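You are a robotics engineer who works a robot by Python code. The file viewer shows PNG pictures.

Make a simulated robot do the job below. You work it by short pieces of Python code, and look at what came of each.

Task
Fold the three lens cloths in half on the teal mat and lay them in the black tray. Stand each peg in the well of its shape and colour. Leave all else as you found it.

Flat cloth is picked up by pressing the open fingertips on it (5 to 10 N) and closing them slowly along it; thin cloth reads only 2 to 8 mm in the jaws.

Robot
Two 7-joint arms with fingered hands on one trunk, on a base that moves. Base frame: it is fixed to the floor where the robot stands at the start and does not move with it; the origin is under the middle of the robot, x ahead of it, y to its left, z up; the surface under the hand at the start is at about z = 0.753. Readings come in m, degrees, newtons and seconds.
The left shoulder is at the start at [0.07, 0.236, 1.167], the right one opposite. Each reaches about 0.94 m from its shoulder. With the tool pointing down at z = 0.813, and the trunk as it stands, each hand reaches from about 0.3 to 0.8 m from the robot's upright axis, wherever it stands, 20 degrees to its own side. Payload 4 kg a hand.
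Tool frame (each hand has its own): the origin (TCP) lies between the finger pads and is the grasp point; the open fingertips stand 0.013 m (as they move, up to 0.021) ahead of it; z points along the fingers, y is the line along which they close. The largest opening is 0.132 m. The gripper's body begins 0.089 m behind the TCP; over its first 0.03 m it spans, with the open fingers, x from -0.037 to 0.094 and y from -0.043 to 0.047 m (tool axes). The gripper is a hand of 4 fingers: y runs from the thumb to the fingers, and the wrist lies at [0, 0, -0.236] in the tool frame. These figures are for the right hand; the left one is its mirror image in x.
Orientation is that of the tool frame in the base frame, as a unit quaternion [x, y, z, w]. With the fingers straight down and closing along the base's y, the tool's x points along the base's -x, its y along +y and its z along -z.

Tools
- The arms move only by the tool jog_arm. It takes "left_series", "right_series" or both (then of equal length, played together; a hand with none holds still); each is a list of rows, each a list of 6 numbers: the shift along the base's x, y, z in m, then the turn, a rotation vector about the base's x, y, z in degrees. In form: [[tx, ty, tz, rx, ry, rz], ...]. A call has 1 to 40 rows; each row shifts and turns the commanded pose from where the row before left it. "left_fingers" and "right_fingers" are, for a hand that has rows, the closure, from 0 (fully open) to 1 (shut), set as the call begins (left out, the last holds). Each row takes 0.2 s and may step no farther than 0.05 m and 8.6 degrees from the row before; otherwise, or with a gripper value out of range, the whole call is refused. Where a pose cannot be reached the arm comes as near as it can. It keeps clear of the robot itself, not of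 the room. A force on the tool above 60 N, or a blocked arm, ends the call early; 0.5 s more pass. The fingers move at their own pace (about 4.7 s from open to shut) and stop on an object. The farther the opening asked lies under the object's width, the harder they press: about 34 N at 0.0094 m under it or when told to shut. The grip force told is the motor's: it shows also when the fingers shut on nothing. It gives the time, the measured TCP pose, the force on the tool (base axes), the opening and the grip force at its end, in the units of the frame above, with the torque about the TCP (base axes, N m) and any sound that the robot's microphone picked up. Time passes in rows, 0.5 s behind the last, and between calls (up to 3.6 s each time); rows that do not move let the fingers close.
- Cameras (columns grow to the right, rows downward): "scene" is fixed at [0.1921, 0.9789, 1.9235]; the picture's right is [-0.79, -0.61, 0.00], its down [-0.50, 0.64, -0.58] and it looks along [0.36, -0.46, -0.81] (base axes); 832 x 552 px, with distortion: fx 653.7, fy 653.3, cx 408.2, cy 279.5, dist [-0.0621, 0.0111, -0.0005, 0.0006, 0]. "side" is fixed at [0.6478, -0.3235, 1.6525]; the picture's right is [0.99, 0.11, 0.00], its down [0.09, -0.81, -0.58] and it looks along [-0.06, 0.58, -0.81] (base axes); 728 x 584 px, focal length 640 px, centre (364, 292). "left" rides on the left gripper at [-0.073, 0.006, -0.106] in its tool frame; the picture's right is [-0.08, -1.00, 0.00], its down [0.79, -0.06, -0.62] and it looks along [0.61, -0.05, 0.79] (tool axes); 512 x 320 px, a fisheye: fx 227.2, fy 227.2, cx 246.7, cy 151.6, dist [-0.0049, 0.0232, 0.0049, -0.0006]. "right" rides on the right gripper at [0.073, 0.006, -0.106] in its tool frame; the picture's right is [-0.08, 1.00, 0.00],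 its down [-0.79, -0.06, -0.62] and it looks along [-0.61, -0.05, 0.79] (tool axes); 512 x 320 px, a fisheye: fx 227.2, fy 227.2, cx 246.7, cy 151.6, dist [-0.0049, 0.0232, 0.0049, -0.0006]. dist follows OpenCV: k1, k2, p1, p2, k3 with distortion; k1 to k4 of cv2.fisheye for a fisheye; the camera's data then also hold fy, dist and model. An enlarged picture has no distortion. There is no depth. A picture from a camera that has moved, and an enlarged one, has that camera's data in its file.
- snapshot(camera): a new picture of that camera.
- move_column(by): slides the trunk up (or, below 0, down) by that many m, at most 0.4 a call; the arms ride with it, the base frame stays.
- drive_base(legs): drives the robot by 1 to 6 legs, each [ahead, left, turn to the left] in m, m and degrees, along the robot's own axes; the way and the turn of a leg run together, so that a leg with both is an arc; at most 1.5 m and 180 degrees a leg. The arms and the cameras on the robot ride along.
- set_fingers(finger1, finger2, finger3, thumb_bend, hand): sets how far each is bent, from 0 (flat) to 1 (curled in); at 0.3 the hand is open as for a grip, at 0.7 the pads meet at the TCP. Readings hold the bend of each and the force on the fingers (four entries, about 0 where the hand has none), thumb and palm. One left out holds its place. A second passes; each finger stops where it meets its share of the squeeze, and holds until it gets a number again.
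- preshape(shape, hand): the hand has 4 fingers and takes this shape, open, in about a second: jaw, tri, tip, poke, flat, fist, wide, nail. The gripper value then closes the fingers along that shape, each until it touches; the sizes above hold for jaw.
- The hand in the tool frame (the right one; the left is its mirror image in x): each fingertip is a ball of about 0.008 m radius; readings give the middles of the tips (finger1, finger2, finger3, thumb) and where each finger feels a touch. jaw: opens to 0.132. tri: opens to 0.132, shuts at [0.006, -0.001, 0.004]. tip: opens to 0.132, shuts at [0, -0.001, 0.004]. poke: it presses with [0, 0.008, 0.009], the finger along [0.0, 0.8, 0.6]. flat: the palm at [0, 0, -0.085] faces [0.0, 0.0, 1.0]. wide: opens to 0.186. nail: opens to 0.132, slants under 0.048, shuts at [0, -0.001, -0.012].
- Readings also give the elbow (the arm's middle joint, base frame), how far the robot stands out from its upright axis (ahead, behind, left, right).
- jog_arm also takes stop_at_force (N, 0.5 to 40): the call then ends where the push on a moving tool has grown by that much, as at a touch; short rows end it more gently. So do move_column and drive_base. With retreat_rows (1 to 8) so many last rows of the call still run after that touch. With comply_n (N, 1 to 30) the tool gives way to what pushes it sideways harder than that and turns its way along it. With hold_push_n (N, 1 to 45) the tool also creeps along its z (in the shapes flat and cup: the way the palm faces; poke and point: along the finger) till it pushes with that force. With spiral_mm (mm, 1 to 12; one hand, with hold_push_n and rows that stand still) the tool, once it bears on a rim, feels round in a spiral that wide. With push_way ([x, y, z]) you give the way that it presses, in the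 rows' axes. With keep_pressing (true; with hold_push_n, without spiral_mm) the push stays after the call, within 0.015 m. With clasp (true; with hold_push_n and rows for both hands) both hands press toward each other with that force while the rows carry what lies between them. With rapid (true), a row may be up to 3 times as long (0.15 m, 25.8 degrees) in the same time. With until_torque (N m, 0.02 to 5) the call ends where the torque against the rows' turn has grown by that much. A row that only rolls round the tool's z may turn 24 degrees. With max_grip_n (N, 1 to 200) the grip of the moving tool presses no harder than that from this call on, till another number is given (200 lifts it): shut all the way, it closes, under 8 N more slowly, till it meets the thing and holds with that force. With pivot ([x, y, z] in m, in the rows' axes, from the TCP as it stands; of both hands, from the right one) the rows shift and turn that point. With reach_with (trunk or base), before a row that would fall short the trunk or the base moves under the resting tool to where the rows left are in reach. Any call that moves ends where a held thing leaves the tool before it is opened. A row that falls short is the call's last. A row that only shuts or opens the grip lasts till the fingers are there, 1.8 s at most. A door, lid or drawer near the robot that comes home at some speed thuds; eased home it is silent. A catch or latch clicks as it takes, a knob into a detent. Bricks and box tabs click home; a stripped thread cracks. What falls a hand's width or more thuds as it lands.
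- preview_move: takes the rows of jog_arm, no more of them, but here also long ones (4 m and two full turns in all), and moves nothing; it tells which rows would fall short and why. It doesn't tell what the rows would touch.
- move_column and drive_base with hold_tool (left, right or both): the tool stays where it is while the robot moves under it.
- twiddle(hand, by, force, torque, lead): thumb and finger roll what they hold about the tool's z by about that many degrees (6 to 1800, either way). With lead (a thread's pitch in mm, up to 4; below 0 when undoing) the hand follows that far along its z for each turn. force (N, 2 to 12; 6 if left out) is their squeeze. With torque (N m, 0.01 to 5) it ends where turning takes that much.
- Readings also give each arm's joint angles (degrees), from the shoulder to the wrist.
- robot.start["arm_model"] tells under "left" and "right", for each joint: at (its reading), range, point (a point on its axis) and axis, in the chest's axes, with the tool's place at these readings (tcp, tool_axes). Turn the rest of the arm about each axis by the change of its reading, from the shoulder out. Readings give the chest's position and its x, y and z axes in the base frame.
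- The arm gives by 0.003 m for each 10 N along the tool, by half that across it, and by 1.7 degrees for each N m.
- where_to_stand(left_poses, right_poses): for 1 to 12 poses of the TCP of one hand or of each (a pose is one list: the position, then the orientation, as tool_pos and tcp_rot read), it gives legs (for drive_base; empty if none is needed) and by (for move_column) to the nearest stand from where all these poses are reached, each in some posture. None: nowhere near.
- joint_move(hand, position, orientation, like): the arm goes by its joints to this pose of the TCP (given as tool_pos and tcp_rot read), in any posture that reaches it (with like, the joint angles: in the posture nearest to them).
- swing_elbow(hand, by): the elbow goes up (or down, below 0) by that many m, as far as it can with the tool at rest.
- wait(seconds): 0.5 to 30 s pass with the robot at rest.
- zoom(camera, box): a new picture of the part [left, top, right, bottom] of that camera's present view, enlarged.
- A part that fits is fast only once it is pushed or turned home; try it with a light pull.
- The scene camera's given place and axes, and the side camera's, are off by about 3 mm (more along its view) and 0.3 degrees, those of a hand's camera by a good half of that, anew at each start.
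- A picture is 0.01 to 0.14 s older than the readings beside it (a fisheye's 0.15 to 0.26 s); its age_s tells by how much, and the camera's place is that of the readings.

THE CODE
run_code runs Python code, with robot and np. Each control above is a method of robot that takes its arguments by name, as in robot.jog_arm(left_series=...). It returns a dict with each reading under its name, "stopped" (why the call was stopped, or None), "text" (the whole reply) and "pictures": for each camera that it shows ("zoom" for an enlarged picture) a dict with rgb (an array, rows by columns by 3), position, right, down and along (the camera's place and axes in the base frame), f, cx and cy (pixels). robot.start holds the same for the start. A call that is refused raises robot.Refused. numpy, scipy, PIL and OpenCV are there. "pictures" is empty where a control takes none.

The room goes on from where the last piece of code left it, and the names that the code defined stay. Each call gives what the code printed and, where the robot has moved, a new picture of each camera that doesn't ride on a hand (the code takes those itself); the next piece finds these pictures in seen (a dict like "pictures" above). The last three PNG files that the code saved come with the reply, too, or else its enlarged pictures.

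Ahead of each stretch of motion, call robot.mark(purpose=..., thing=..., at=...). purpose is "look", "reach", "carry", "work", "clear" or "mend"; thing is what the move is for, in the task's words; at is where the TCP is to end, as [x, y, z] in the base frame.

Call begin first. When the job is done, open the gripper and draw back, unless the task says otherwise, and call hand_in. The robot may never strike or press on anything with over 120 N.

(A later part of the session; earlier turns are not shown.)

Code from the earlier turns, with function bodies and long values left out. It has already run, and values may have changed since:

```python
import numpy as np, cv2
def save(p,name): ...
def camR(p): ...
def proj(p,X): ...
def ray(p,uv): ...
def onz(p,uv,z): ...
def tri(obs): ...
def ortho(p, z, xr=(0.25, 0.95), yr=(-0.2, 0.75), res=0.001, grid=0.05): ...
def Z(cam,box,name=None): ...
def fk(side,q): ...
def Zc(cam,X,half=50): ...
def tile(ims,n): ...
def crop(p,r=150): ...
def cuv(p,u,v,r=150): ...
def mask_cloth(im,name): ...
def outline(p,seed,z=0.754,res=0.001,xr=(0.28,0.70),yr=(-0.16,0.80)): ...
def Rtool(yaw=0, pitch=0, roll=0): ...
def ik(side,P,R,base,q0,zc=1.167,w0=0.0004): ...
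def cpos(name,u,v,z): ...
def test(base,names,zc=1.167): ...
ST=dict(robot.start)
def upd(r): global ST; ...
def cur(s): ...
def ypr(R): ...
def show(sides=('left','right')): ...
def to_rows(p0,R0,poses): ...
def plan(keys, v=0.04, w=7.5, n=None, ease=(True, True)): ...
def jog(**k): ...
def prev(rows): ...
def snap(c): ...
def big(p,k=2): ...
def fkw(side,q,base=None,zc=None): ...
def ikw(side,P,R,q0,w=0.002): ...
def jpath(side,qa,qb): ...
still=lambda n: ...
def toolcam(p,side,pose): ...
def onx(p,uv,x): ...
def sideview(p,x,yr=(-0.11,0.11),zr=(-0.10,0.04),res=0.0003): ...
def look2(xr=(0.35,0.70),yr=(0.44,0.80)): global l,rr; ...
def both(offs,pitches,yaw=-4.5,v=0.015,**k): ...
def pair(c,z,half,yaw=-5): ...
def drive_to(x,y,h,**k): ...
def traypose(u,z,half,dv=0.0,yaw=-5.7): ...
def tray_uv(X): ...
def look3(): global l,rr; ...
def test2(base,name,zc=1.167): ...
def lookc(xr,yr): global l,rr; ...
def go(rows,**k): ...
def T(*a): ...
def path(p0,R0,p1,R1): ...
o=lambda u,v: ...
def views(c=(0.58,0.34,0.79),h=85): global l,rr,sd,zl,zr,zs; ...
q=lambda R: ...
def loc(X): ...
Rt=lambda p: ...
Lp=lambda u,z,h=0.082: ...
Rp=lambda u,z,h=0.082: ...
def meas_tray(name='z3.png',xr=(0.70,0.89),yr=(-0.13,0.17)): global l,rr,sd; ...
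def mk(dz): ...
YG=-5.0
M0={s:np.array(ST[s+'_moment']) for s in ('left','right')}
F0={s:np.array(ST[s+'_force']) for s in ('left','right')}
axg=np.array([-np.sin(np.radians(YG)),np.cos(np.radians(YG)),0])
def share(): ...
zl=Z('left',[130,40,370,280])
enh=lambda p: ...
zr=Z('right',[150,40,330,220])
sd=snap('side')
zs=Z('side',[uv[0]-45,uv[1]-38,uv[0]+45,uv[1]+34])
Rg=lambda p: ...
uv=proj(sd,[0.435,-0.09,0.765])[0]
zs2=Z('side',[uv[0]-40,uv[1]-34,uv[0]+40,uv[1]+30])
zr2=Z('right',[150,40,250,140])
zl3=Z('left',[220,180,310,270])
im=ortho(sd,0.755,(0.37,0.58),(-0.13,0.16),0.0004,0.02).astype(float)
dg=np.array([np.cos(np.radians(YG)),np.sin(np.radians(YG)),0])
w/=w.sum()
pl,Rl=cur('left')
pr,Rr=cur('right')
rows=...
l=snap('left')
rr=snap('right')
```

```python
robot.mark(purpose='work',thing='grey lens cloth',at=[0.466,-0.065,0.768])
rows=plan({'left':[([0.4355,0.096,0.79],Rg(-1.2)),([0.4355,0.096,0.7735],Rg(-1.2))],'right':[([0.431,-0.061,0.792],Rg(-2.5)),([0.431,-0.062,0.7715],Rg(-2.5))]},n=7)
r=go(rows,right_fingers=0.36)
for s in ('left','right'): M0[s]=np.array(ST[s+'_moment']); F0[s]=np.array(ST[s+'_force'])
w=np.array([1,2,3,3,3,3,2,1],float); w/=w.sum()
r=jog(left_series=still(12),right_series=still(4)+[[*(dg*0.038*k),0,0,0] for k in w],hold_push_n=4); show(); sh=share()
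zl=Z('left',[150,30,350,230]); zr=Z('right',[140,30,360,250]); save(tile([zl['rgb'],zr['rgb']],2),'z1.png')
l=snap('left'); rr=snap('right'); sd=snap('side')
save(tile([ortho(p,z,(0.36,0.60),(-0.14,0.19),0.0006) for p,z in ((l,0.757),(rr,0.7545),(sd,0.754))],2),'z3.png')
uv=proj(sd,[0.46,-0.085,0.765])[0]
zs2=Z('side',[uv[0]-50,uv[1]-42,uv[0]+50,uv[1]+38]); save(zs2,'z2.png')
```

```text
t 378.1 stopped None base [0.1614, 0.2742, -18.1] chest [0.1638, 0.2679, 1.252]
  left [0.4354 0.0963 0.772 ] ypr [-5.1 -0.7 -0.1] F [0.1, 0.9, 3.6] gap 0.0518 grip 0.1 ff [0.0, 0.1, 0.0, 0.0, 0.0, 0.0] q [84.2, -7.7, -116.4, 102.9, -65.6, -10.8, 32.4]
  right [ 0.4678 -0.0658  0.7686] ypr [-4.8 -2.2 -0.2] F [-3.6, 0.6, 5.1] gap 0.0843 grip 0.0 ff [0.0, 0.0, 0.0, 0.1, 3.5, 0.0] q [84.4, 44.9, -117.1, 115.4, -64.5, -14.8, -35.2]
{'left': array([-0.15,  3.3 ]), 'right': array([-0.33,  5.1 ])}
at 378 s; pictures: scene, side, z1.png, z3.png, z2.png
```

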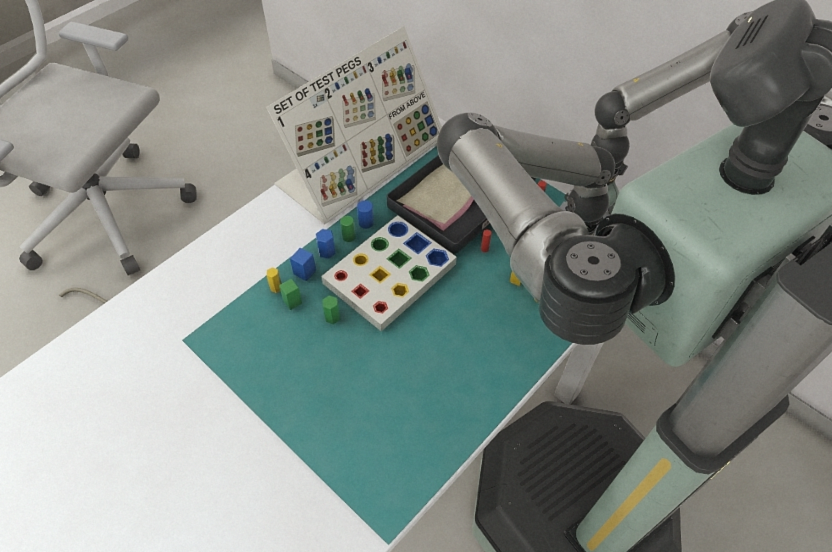

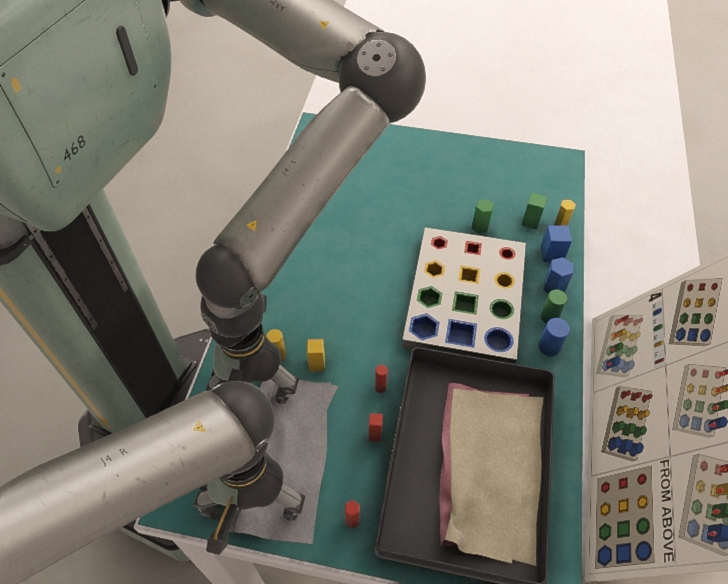

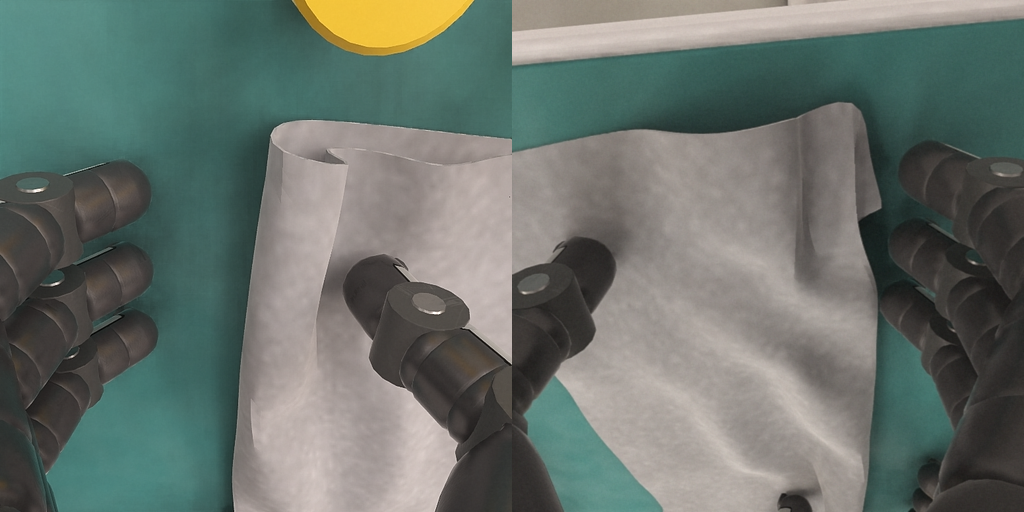

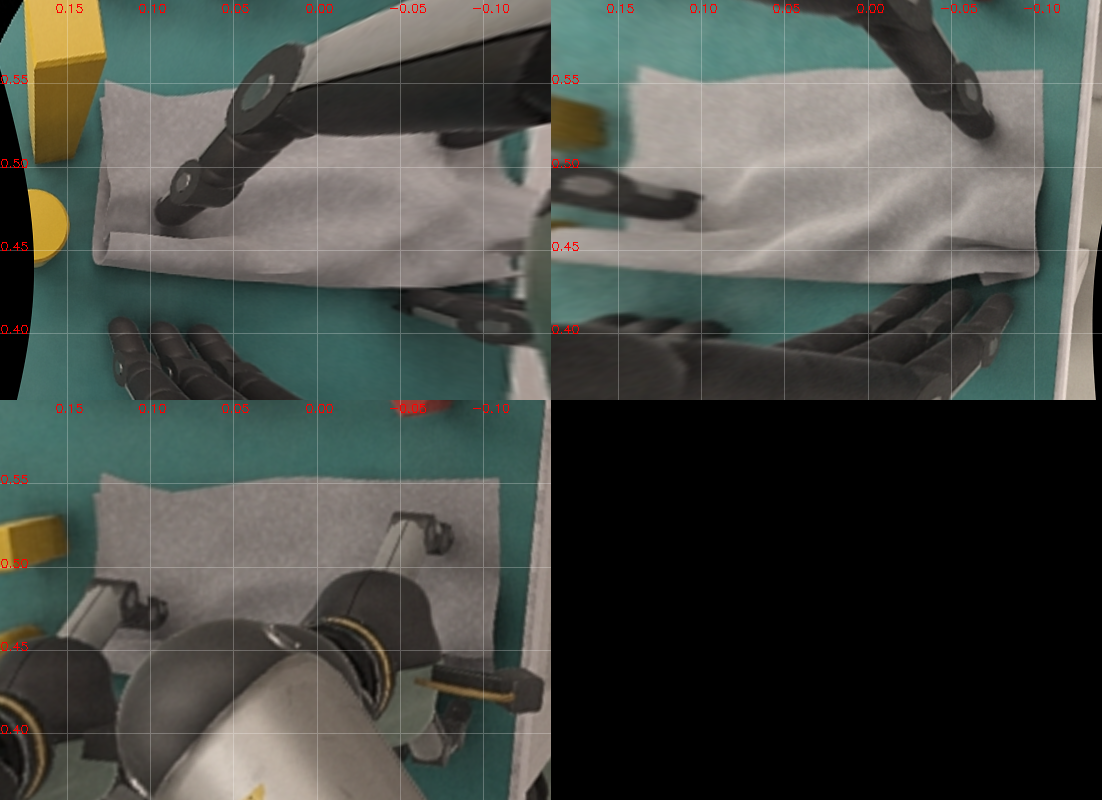

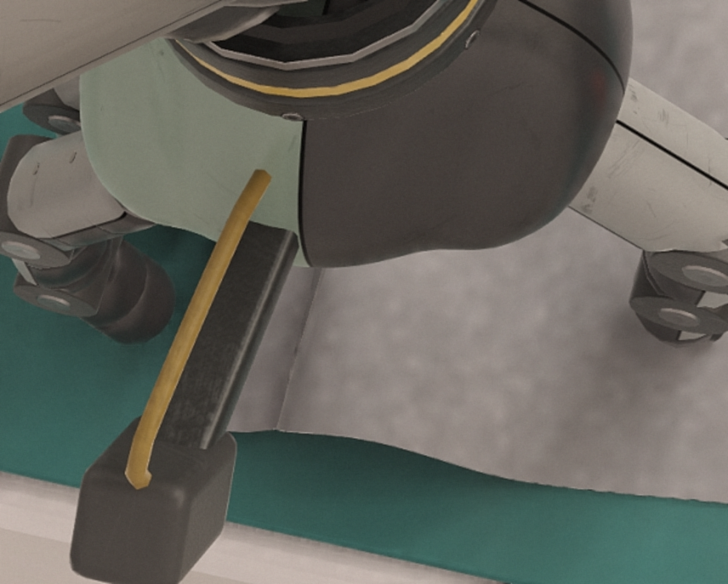

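```python
robot.mark(purpose='reach',thing='grey lens cloth',at=[0.46,0.015,0.77])
Ls=[[*(dg*0.003),0,0,0]]*8+still(6)
Rs=[[0,0,0.0015,*(-axg*0.8)],[0,0,0.0012,*(-axg*0.7)]]+[[*(dg*-0.0008),0,0,0]]*9+[[0,0,-0.0003,0,0,0]]*3
r=jog(left_series=Ls,right_series=Rs,left_fingers=0.92,right_fingers=0.92); show(); print(ST['left_bend'],ST['right_bend'])
zl=Z('left',[170,50,330,210]); zr=Z('right',[160,50,320,210]); save(tile([zl['rgb'],zr['rgb']],2),'z1.png')
zl3=Z('left',[205,205,285,285]); zr3=Z('right',[205,205,285,285]); save(tile([zl3['rgb'],zr3['rgb']],2),'z2.png')
```

```text
t 381.4 stopped None base [0.1614, 0.2742, -18.1] chest [0.1645, 0.2674, 1.2521]
  left [0.4591 0.0937 0.7713] ypr [-5.1 -1.  -0.1] F [-0.5, 0.2, 1.4] gap 0.0032 grip 1.0 ff [0.0, 0.0, 0.0, 0.0, 0.0, 0.0] q [84.8, -5.9, -116.5, 100.8, -64.7, -9.2, 28.5]
  right [ 0.4622 -0.0649  0.7693] ypr [-4.8 -1.4  0. ] F [-0.4, 0.0, 0.4] gap 0.0032 grip 1.1 ff [0.0, 0.0, 0.0, 0.1, 0.0, 0.1] q [84.2, 46.0, -117.2, 117.4, -64.2, -16.6, -34.7]
[0.69, 0.69, 0.69, 0.69] [0.71, 0.71, 0.71, 0.67]
at 382 s; pictures: scene, side, z1.png, z2.png
```

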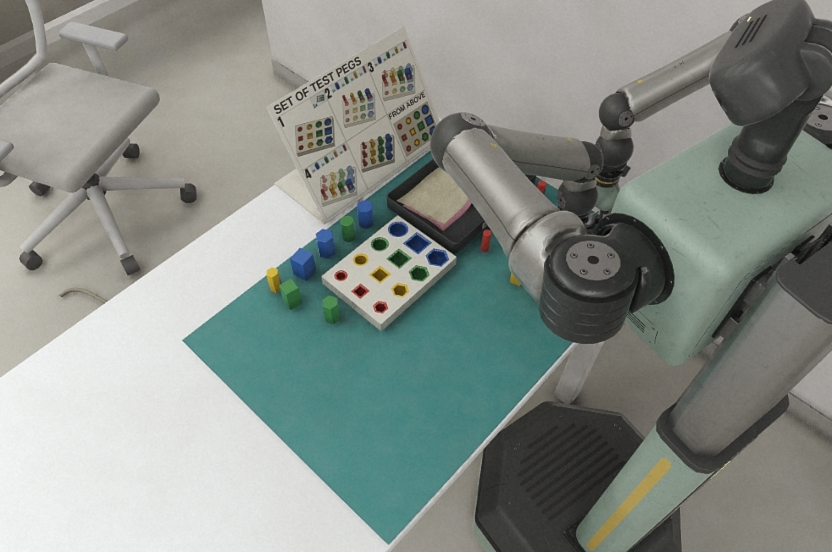

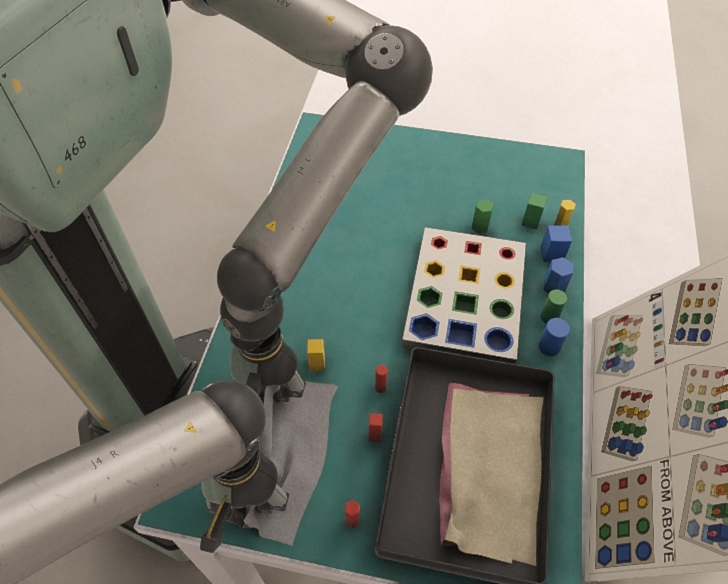

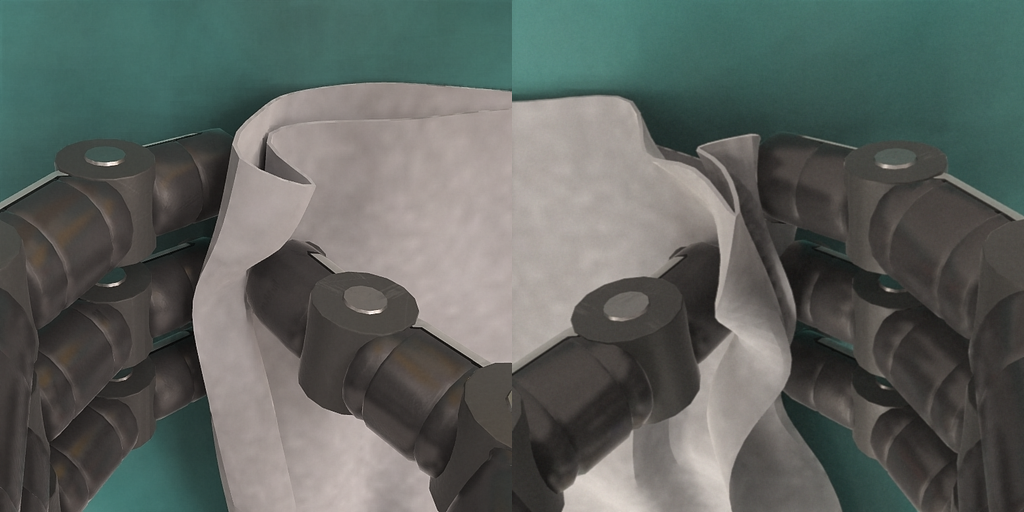

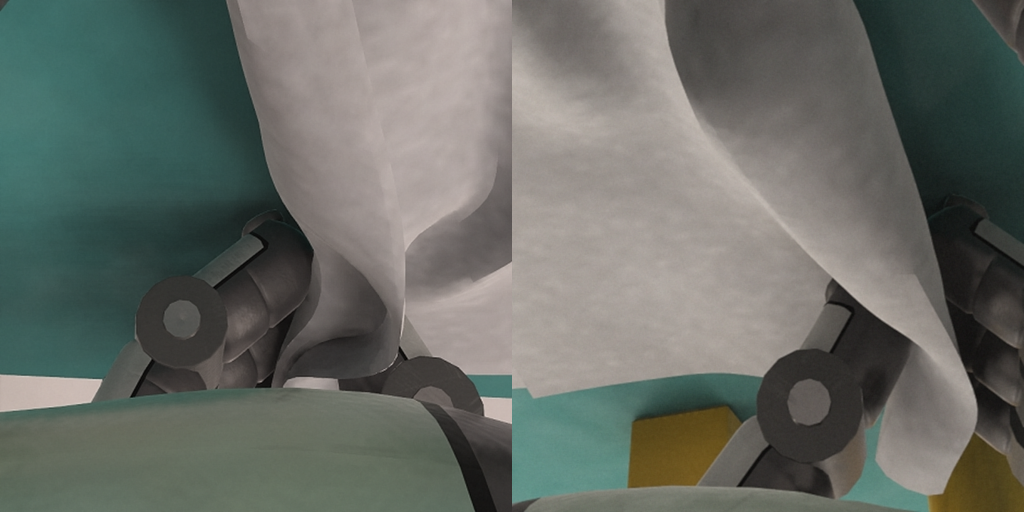

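```python
show(['left','right'])
print(ST.keys())
```

```text
t 381.4 stopped None base [0.1614, 0.2742, -18.1] chest [0.1645, 0.2674, 1.2521]
  left [0.4591 0.0937 0.7713] ypr [-5.1 -1.  -0.1] F [-0.5, 0.2, 1.4] gap 0.0032 grip 1.0 ff [0.0, 0.0, 0.0, 0.0, 0.0, 0.0] q [84.8, -5.9, -116.5, 100.8, -64.7, -9.2, 28.5]
  right [ 0.4622 -0.0649  0.7693] ypr [-4.8 -1.4  0. ] F [-0.4, 0.0, 0.4] gap 0.0032 grip 1.1 ff [0.0, 0.0, 0.0, 0.1, 0.0, 0.1] q [84.2, 46.0, -117.2, 117.4, -64.2, -16.6, -34.7]
dict_keys(['stopped', 'text', 'clock', 'left_tool_pos', 'left_tcp_rot', 'left_force', 'left_moment', 'left_finger_gap', 'left_gripper_force', 'left_shape', 'left_bend', 'left_finger forces', 'left_fingertips', 'left_joint angles', 'left_elbow', 'right_tool_pos', 'right_tcp_rot', 'right_force', 'right_moment', 'right_finger_gap', 'right_gripper_force', 'right_shape', 'right_bend', 'right_finger forces', 'right_fingertips', 'right_joint angles', 'right_elbow', 'trunk travel left (down, up)', 'robot x, y, heading', 'stands out', 'chest position', 'chest axes', 'pictures', 'arm_model', "left joints allow a turn about the tool's z of", "right joints allow a turn about the tool's z of", 'left_mean force', 'right_mean force', 'stopped in row 11 (left hand)', 'left_touch', 'right_touch', 'stopped in row 11 (right hand)', 'stopped in row 2 (left hand)', 'left hand out of reach, approached as far as the arm can', 'stopped in row 1 (left hand)', 'stopped in row 4 (left hand)'])
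at 382 s; pictures: none, as the robot has not moved
```

```python
robot.mark(purpose='carry',thing='grey lens cloth',at=[0.50,0.015,0.86])
for hnd in ['left','right']:
    upd(robot.set_fingers(finger1=0.69,finger2=0.735,finger3=0.69,thumb_bend=0.725,hand=hnd))
show(['left','right'])
print(ST['left_bend'],ST['right_bend'])
print(ST['left_fingertips'],ST['right_fingertips'])
views((0.50,0.015,0.78),95)
```

```text
t 383.4 stopped None base [0.1614, 0.2742, -18.1] chest [0.1647, 0.2673, 1.2521]
  left [0.4593 0.0937 0.7712] ypr [-5.1 -1.  -0.1] F [0.1, 0.2, 1.2] gap 0.0147 grip 0.0 ff [0.0, 0.0, 0.0, 0.1, 0.1, 0.1] q [84.7, -5.9, -116.5, 100.8, -64.7, -9.2, 28.5]
  right [ 0.4622 -0.065   0.7692] ypr [-4.8 -1.4 -0.1] F [-0.2, 0.0, 0.2] gap 0.0154 grip 0.1 ff [0.1, 0.1, 0.1, 0.0, 0.1, 0.1] q [84.2, 46.0, -117.2, 117.4, -64.2, -16.6, -34.7]
[0.69, 0.7, 0.69, 0.71] [0.69, 0.7, 0.69, 0.69]
[[-0.0229, 0.0105, 0.0051], [-0.0004, 0.0086, 0.0056], [0.0228, 0.0095, 0.0044], [0.0006, -0.0088, 0.0029]] [[0.0227, 0.0093, 0.0046], [-0.0004, 0.0087, 0.003], [-0.0233, 0.0095, 0.005], [0.0001, -0.0099, 0.0036]]
at 383 s; pictures: scene, side, z1.png, z2.png
```

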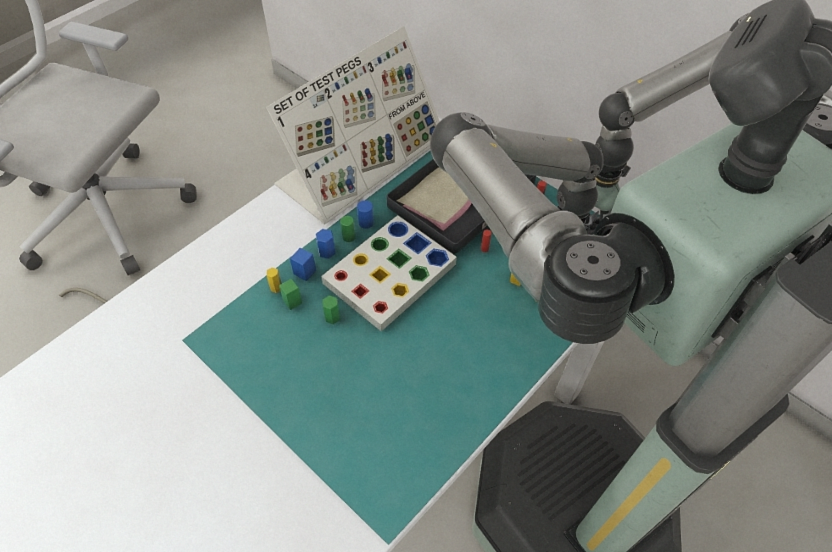

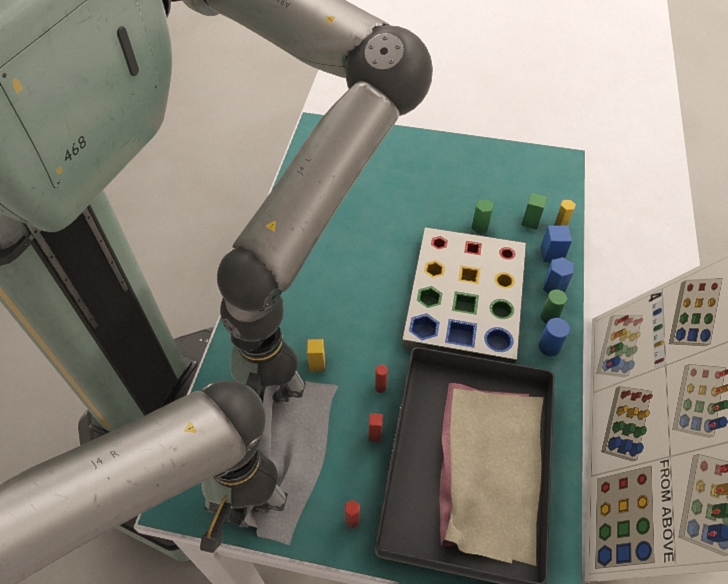

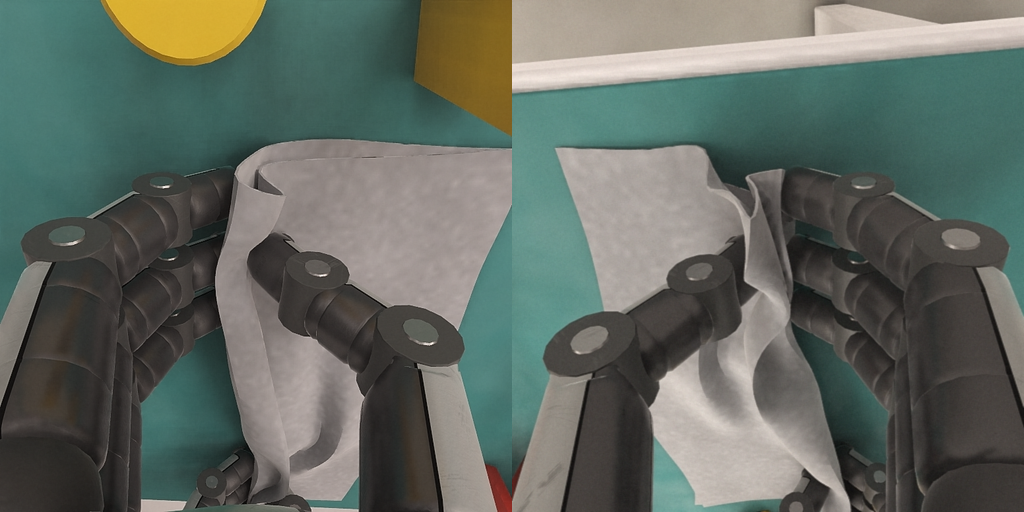

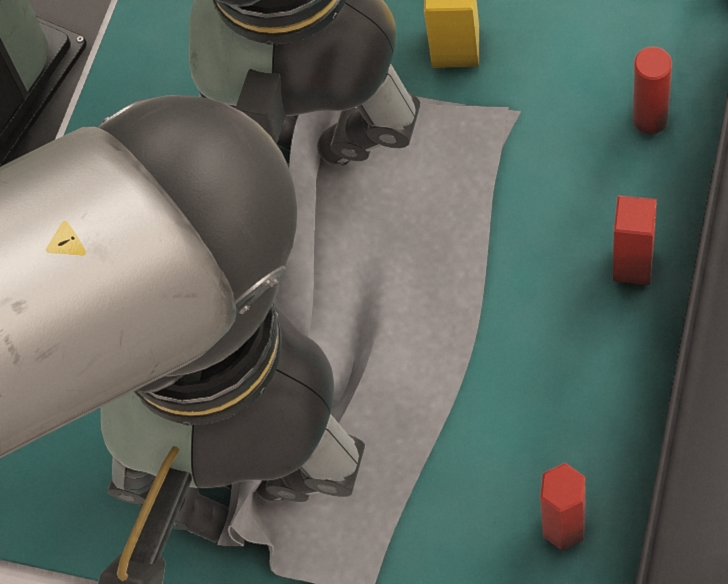

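```python
pl,Rl=cur('left'); pr,Rr=cur('right')
dirf=np.array([np.cos(np.radians(-5)),np.sin(np.radians(-5)),0])
kl=[(pl+[0,0,0.015],Rg(0)),(pl+dirf*0.02+[0,-0.001,0.06],Rg(2)),(pl+dirf*0.045+[0,-0.001,0.125],Rg(6))]
kr=[(pr+[0,0,0.015],Rg(0)),(pr+dirf*0.02+[0,0.001,0.06],Rg(2)),(pr+dirf*0.045+[0,0.001,0.127],Rg(6))]
rows=plan({'left':kl,'right':kr},v=0.016)
r=go(rows)
show(['left','right'])
views((0.50,0.015,0.83),110)
```

```text
t 386.1 stopped None base [0.1614, 0.2742, -18.1] chest [0.1647, 0.2676, 1.2474]
  left [0.5046 0.0884 0.8956] ypr [-5.   5.8  0.1] F [0.2, 0.3, 0.2] gap 0.0147 grip 0.0 ff [0.1, 0.0, 0.1, 0.0, 0.1, 0.0] q [104.0, -4.3, -109.7, 110.1, -69.4, 1.4, 36.2]
  right [ 0.5065 -0.0678  0.8963] ypr [-4.9  6.1 -0.1] F [-0.3, 0.5, 0.1] gap 0.0154 grip 0.1 ff [0.0, 0.0, 0.0, 0.0, 0.0, 0.0] q [101.5, 49.2, -112.1, 127.6, -72.3, -7.8, -26.7]
at 387 s; pictures: scene, side, z1.png, z2.png
```

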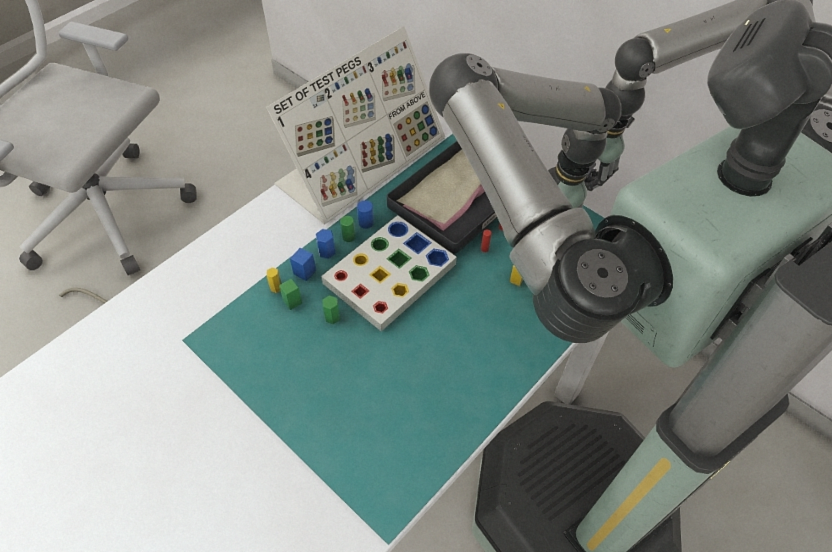

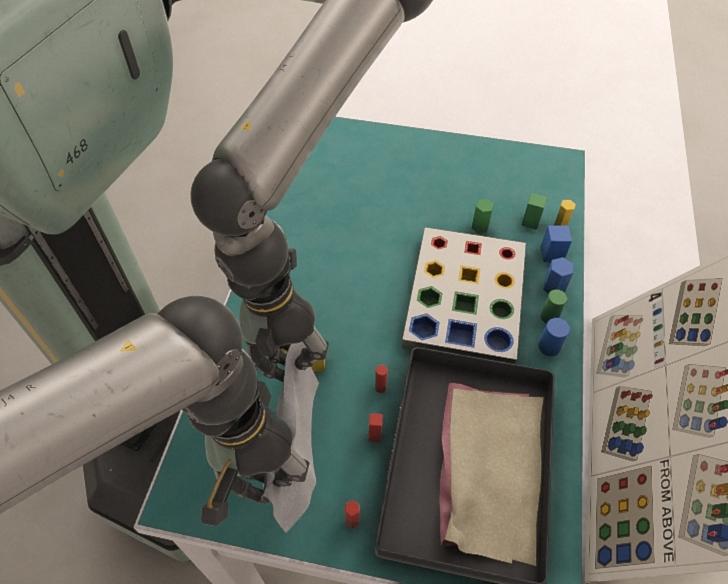

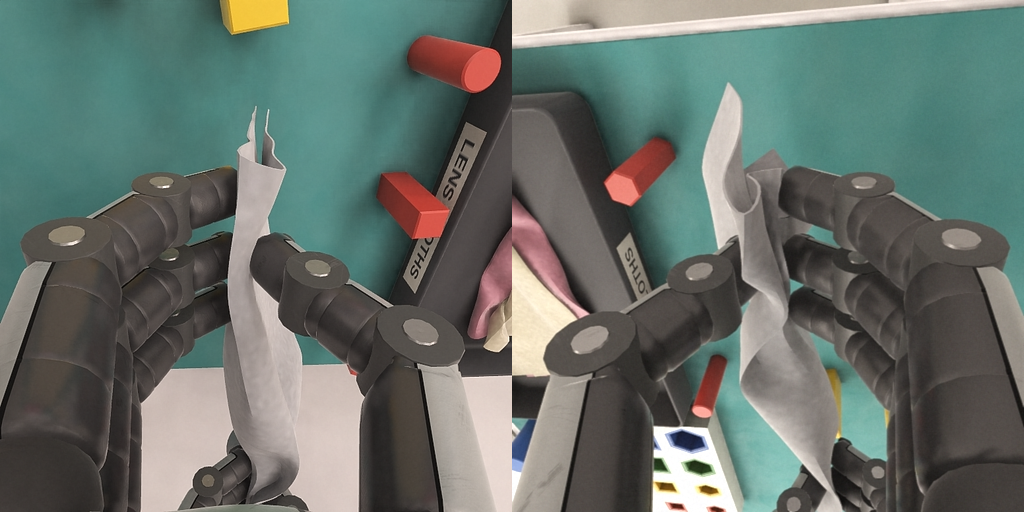

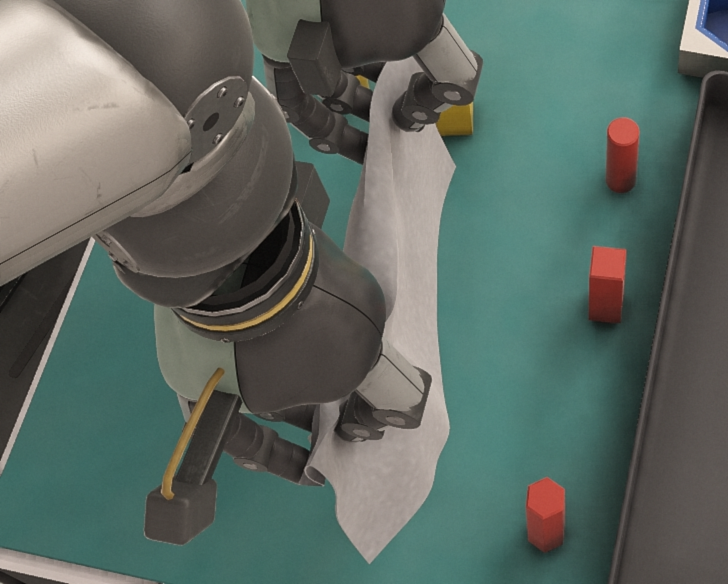

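```python
print('left front corner'); A=T((zl,(267,110)),(zs,(455,166)))
print('right front corner'); B=T((zr,(216,83)),(zs,(370,562)))
sc=snap('scene')
for nm,pic,uv in [('L near',zl,(255,107)),('L front',zl,(267,110)),('R near',zr,(260,151)),('R front',zr,(216,83))]:
    print(nm,[np.round(onz(pic,uv,z),3).tolist() for z in (0.77,0.78,0.79,0.80,0.81)])
zc=Zc('scene',[0.51,0.02,0.83],60); save(zc,'z3.png')
```

```text
left front corner
[0.5282 0.1108 0.7906] [0.0021 0.0021]
right front corner
[ 0.5287 -0.1169  0.8362] [0.0021 0.0021]
L near [[[0.522, 0.107, 0.77]], [[0.521, 0.109, 0.78]], [[0.52, 0.112, 0.79]], [[0.519, 0.114, 0.8]], [[0.518, 0.116, 0.81]]]
L front [[[0.529, 0.105, 0.77]], [[0.528, 0.107, 0.78]], [[0.526, 0.11, 0.79]], [[0.525, 0.112, 0.8]], [[0.523, 0.115, 0.81]]]
R near [[[0.53, -0.065, 0.77]], [[0.528, -0.068, 0.78]], [[0.526, -0.071, 0.79]], [[0.524, -0.075, 0.8]], [[0.522, -0.078, 0.81]]]
R front [[[0.547, -0.105, 0.77]], [[0.545, -0.106, 0.78]], [[0.542, -0.108, 0.79]], [[0.539, -0.109, 0.8]], [[0.536, -0.111, 0.81]]]
at 391 s; pictures: z3.png
```

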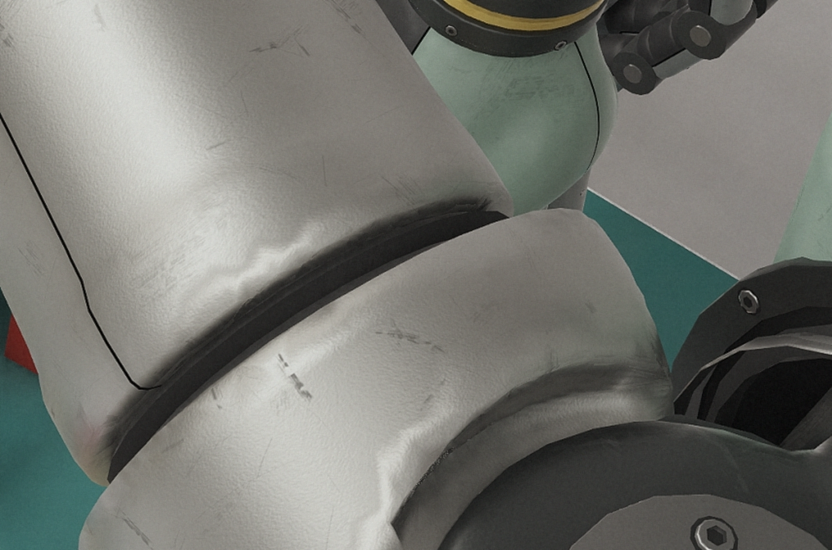

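```python
za=Z('right',[185,45,285,145]); zb=Z('right',[190,100,300,260]); save(tile([za['rgb'],zb['rgb']],2),'z1.png')
zc=Z('side',[250,440,340,540]); save(zc,'z2.png')
zd=Z('side',[260,335,340,470]); save(zd,'z3.png')
```

```text
at 395 s; pictures: z1.png, z2.png, z3.png
```

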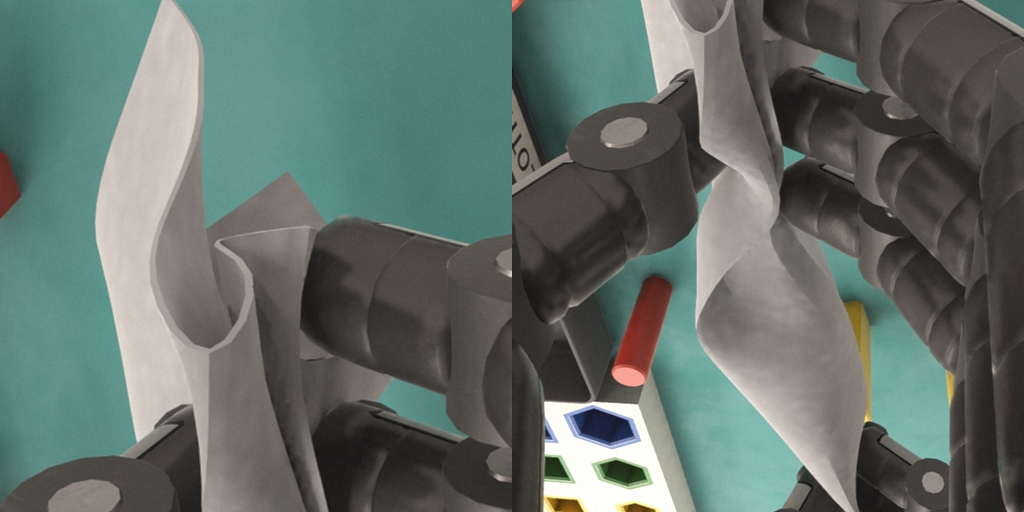

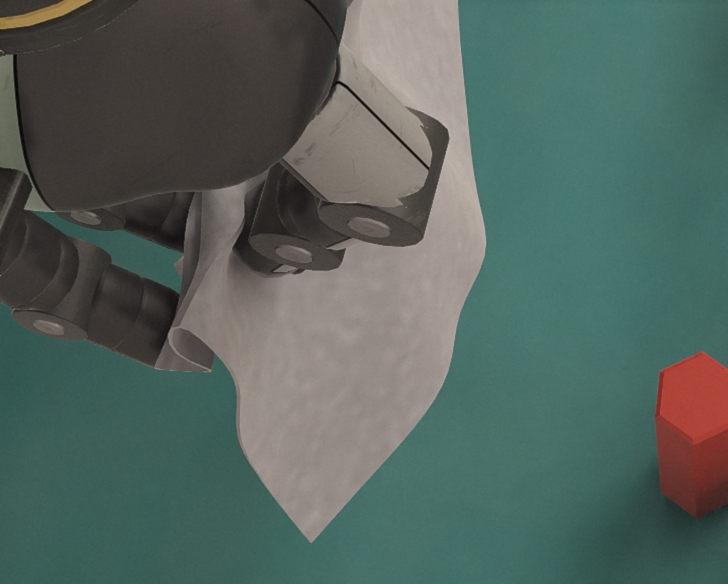

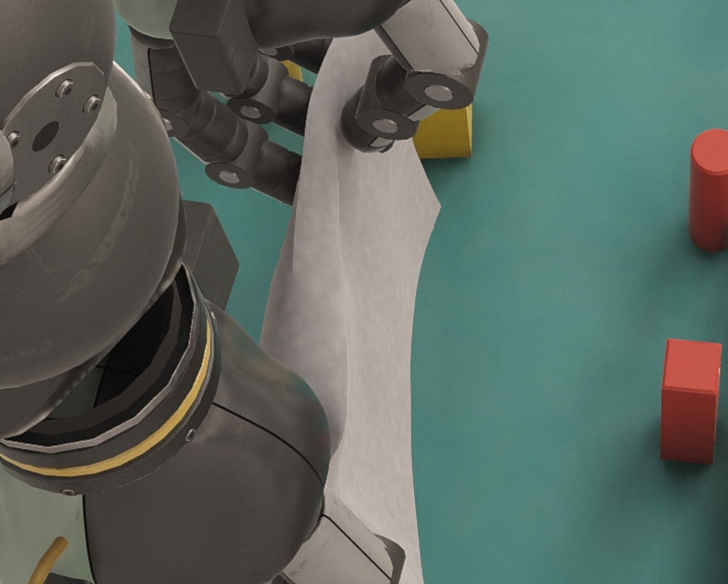

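```python
zt=Z('side',[365,340,565,584]); save(zt,'z1.png')
o1=ortho(zt,0.765,(0.63,0.89),(-0.14,0.19),res=0.0004,grid=0.02); save(o1,'z2.png')
za=Z('right',[185,45,285,145]); zc=Z('side',[250,440,340,540])
for nm,a,b in [('corner',(170,0),(311,541)),('mid',(197,120),(238,430)),('front ridge',(210,350),(174,330)),('valley',(218,240),(211,371)),('rear ridge',(315,228),(158,366))]:
    print(nm,end=' '); T((za,a),(zc,b))
```

```text
corner [ 0.5282 -0.116   0.8333] [0.0028 0.0028]
mid [ 0.516  -0.1096  0.8814] [0.0012 0.0012]
front ridge [ 0.5073 -0.1047  0.9281] [0.0016 0.0016]
valley [ 0.5115 -0.1039  0.9019] [0.0018 0.0018]
rear ridge [ 0.5012 -0.1048  0.9044] [0.0018 0.0018]
at 400 s; pictures: z1.png, z2.png
```

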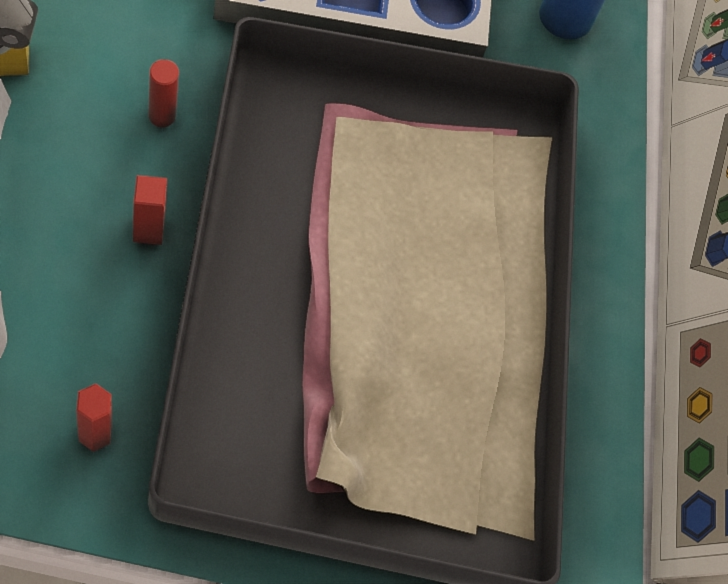

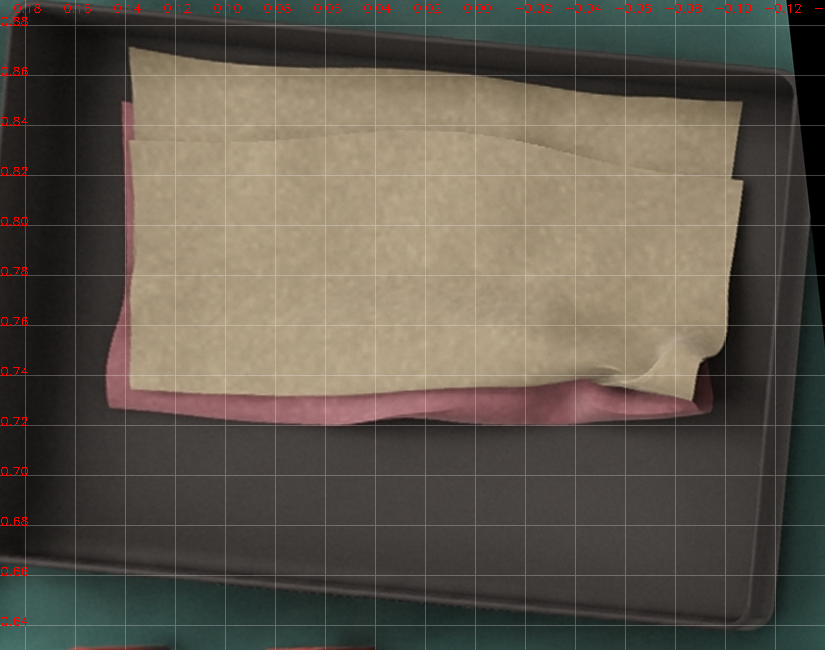

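```python
def TP(u,z,v): return cpos('tray',u,v,z)
vl,vr=0.005+0.0775,0.005-0.0775
pl,_=cur('left'); pr,_=cur('right')
print(tray_uv(pl),tray_uv(pr))
kl=[(pl+[0.022,-0.002,0.042],Rg(8)),(TP(-0.15,0.948,0.062),Rt(12)),(TP(-0.06,0.935,0.078),Rt(16)),(TP(-0.008,0.91,vl),Rt(18)),(TP(0.003,0.888,vl),Rt(18))]
kr=[(pr+[0.022,-0.002,0.042],Rg(8)),(TP(-0.15,0.948,0.062-0.155),Rt(12)),(TP(-0.06,0.935,0.078-0.155),Rt(16)),(TP(-0.008,0.91,vr),Rt(18)),(TP(0.003,0.888,vr),Rt(18))]
for a,b in zip(kl,kr): print(np.round(a[0],3),np.round(b[0],3),round(np.linalg.norm(a[0]-b[0]),4))
rows=plan({'left':kl,'right':kr},v=0.018)
print(len(rows['left_series']),robot.preview_move(**rows)['text'])
```

```text
[-0.2603  0.0367] [-0.2429 -0.1185]
[0.527 0.086 0.938] [ 0.528 -0.07   0.938] 0.1562
[0.617 0.103 0.948] [ 0.602 -0.052  0.948] 0.155
[0.708 0.11  0.935] [ 0.693 -0.045  0.935] 0.155
[0.76  0.109 0.91 ] [ 0.745 -0.045  0.91 ] 0.155
[0.771 0.108 0.888] [ 0.756 -0.046  0.888] 0.155
20 every row is in reach
left fingertips at the last pose, as now bent (base frame): [[0.766, 0.132, 0.88], [0.765, 0.109, 0.882], [0.762, 0.086, 0.881], [0.781, 0.107, 0.888]]
right fingertips at the last pose, as now bent (base frame): [[0.746, -0.069, 0.879], [0.749, -0.046, 0.881], [0.75, -0.023, 0.88], [0.766, -0.048, 0.888]]
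at 402 s; pictures: scene, side
```

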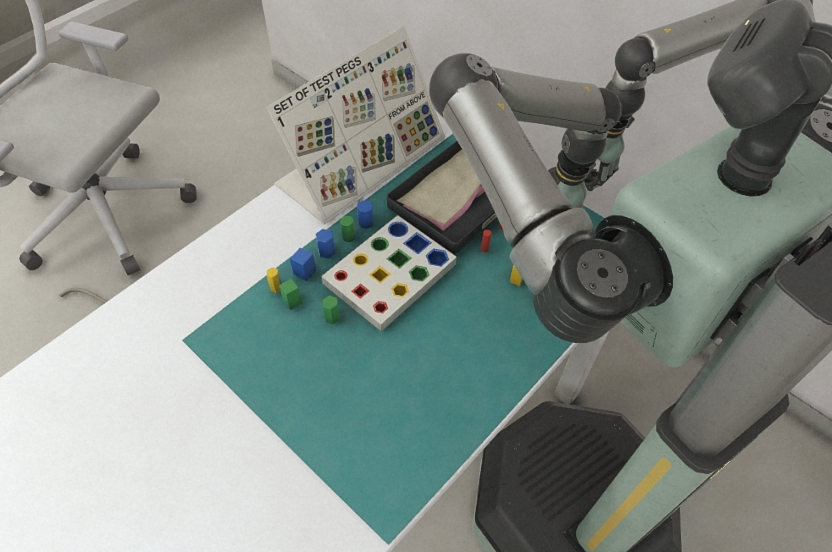

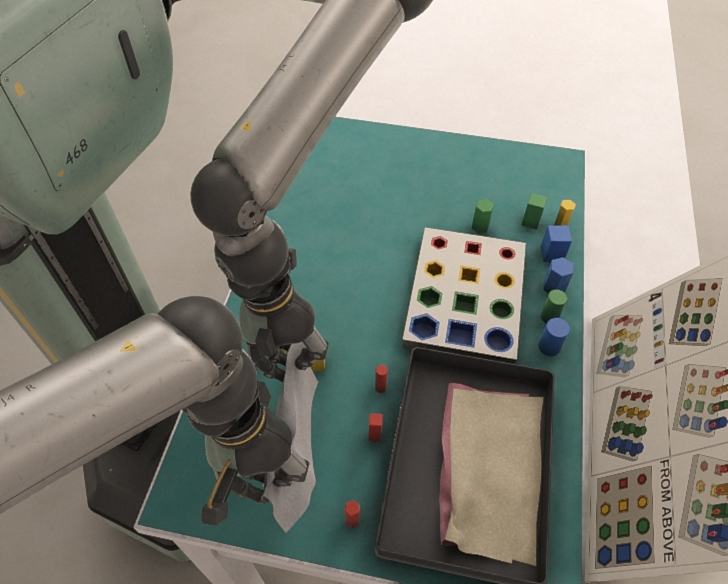

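```python
robot.mark(purpose='carry',thing='grey lens cloth',at=[0.763,0.031,0.888])
r=go(rows)
show(['left','right'])
views((0.77,0.03,0.82),120)
```

```text
t 406.7 stopped None base [0.1614, 0.2742, -18.1] chest [0.1661, 0.2678, 1.2514]
  left [0.7717 0.1084 0.8879] ypr [-5.6 18.3 -0.1] F [0.0, 0.2, 0.2] gap 0.0147 grip 0.0 ff [0.1, 0.0, 0.1, 0.1, 0.0, 0.1] q [104.1, 4.3, -124.2, 82.9, -58.9, -0.6, 1.6]
  right [ 0.7558 -0.0465  0.888 ] ypr [-5.8 18.5  0. ] F [-0.4, 0.4, 0.0] gap 0.0154 grip 0.1 ff [0.0, 0.1, 0.0, 0.0, 0.0, 0.1] q [96.0, 24.3, -111.5, 84.0, -59.0, -6.5, -42.4]
at 407 s; pictures: scene, side, z1.png, z2.png
```

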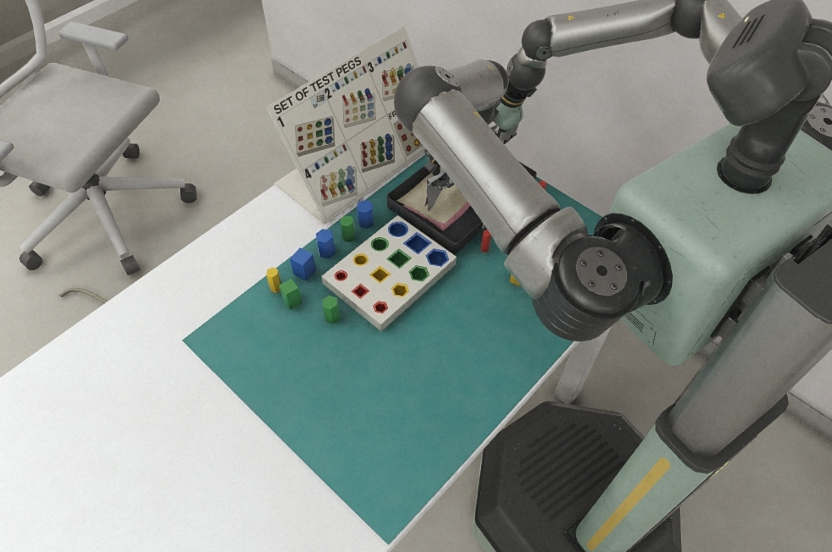

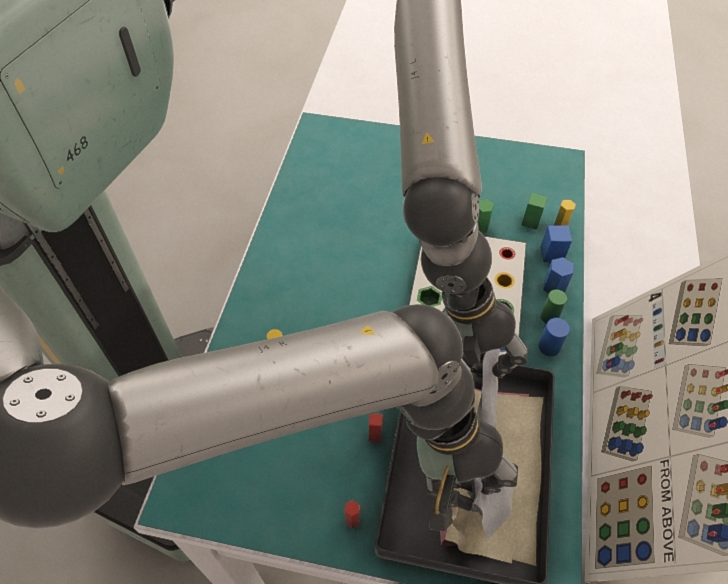

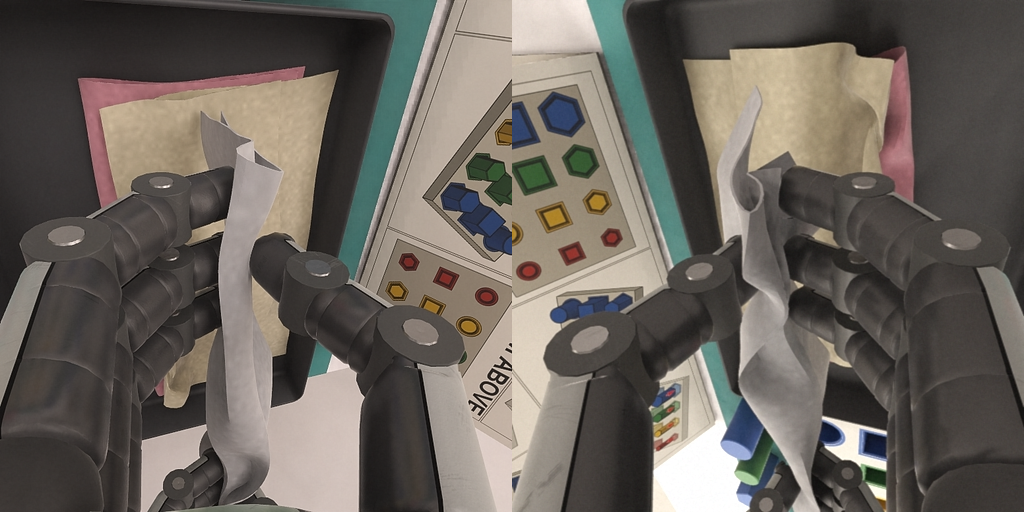

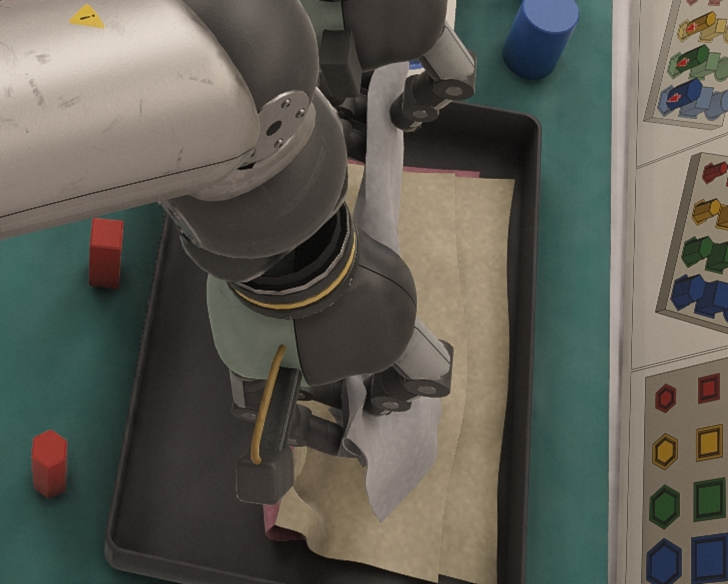

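```python
X=T((zr,(244,85)),(zs,(383,521))); 
zc=Zc('scene',[0.78,0.12,0.81],30); save(zc,'z1.png')
for nm,pic,uv in [('L near',zl,(201,111)),('L front',zl,(222,114)),('R near',zr,(274,152)),('R front',zr,(244,85))]:
    print(nm,[(np.round(tray_uv(onz(pic,uv,z)[0]),3).tolist(),z) for z in (0.77,0.78,0.79,0.80,0.82)])
```

```text
[ 0.78   -0.0935  0.8284] [0.0024 0.0024]
L near [([0.014, 0.1], 0.77), ([0.012, 0.103], 0.78), ([0.01, 0.106], 0.79), ([0.008, 0.108], 0.8), ([0.003, 0.113], 0.82)]
L front [([0.026, 0.099], 0.77), ([0.023, 0.102], 0.78), ([0.021, 0.104], 0.79), ([0.018, 0.107], 0.8), ([0.012, 0.112], 0.82)]
R near [([0.043, -0.067], 0.77), ([0.04, -0.07], 0.78), ([0.036, -0.074], 0.79), ([0.032, -0.078], 0.8), ([0.025, -0.085], 0.82)]
R front [([0.058, -0.103], 0.77), ([0.053, -0.105], 0.78), ([0.049, -0.107], 0.79), ([0.045, -0.109], 0.8), ([0.036, -0.113], 0.82)]
at 407 s; pictures: z1.png
```

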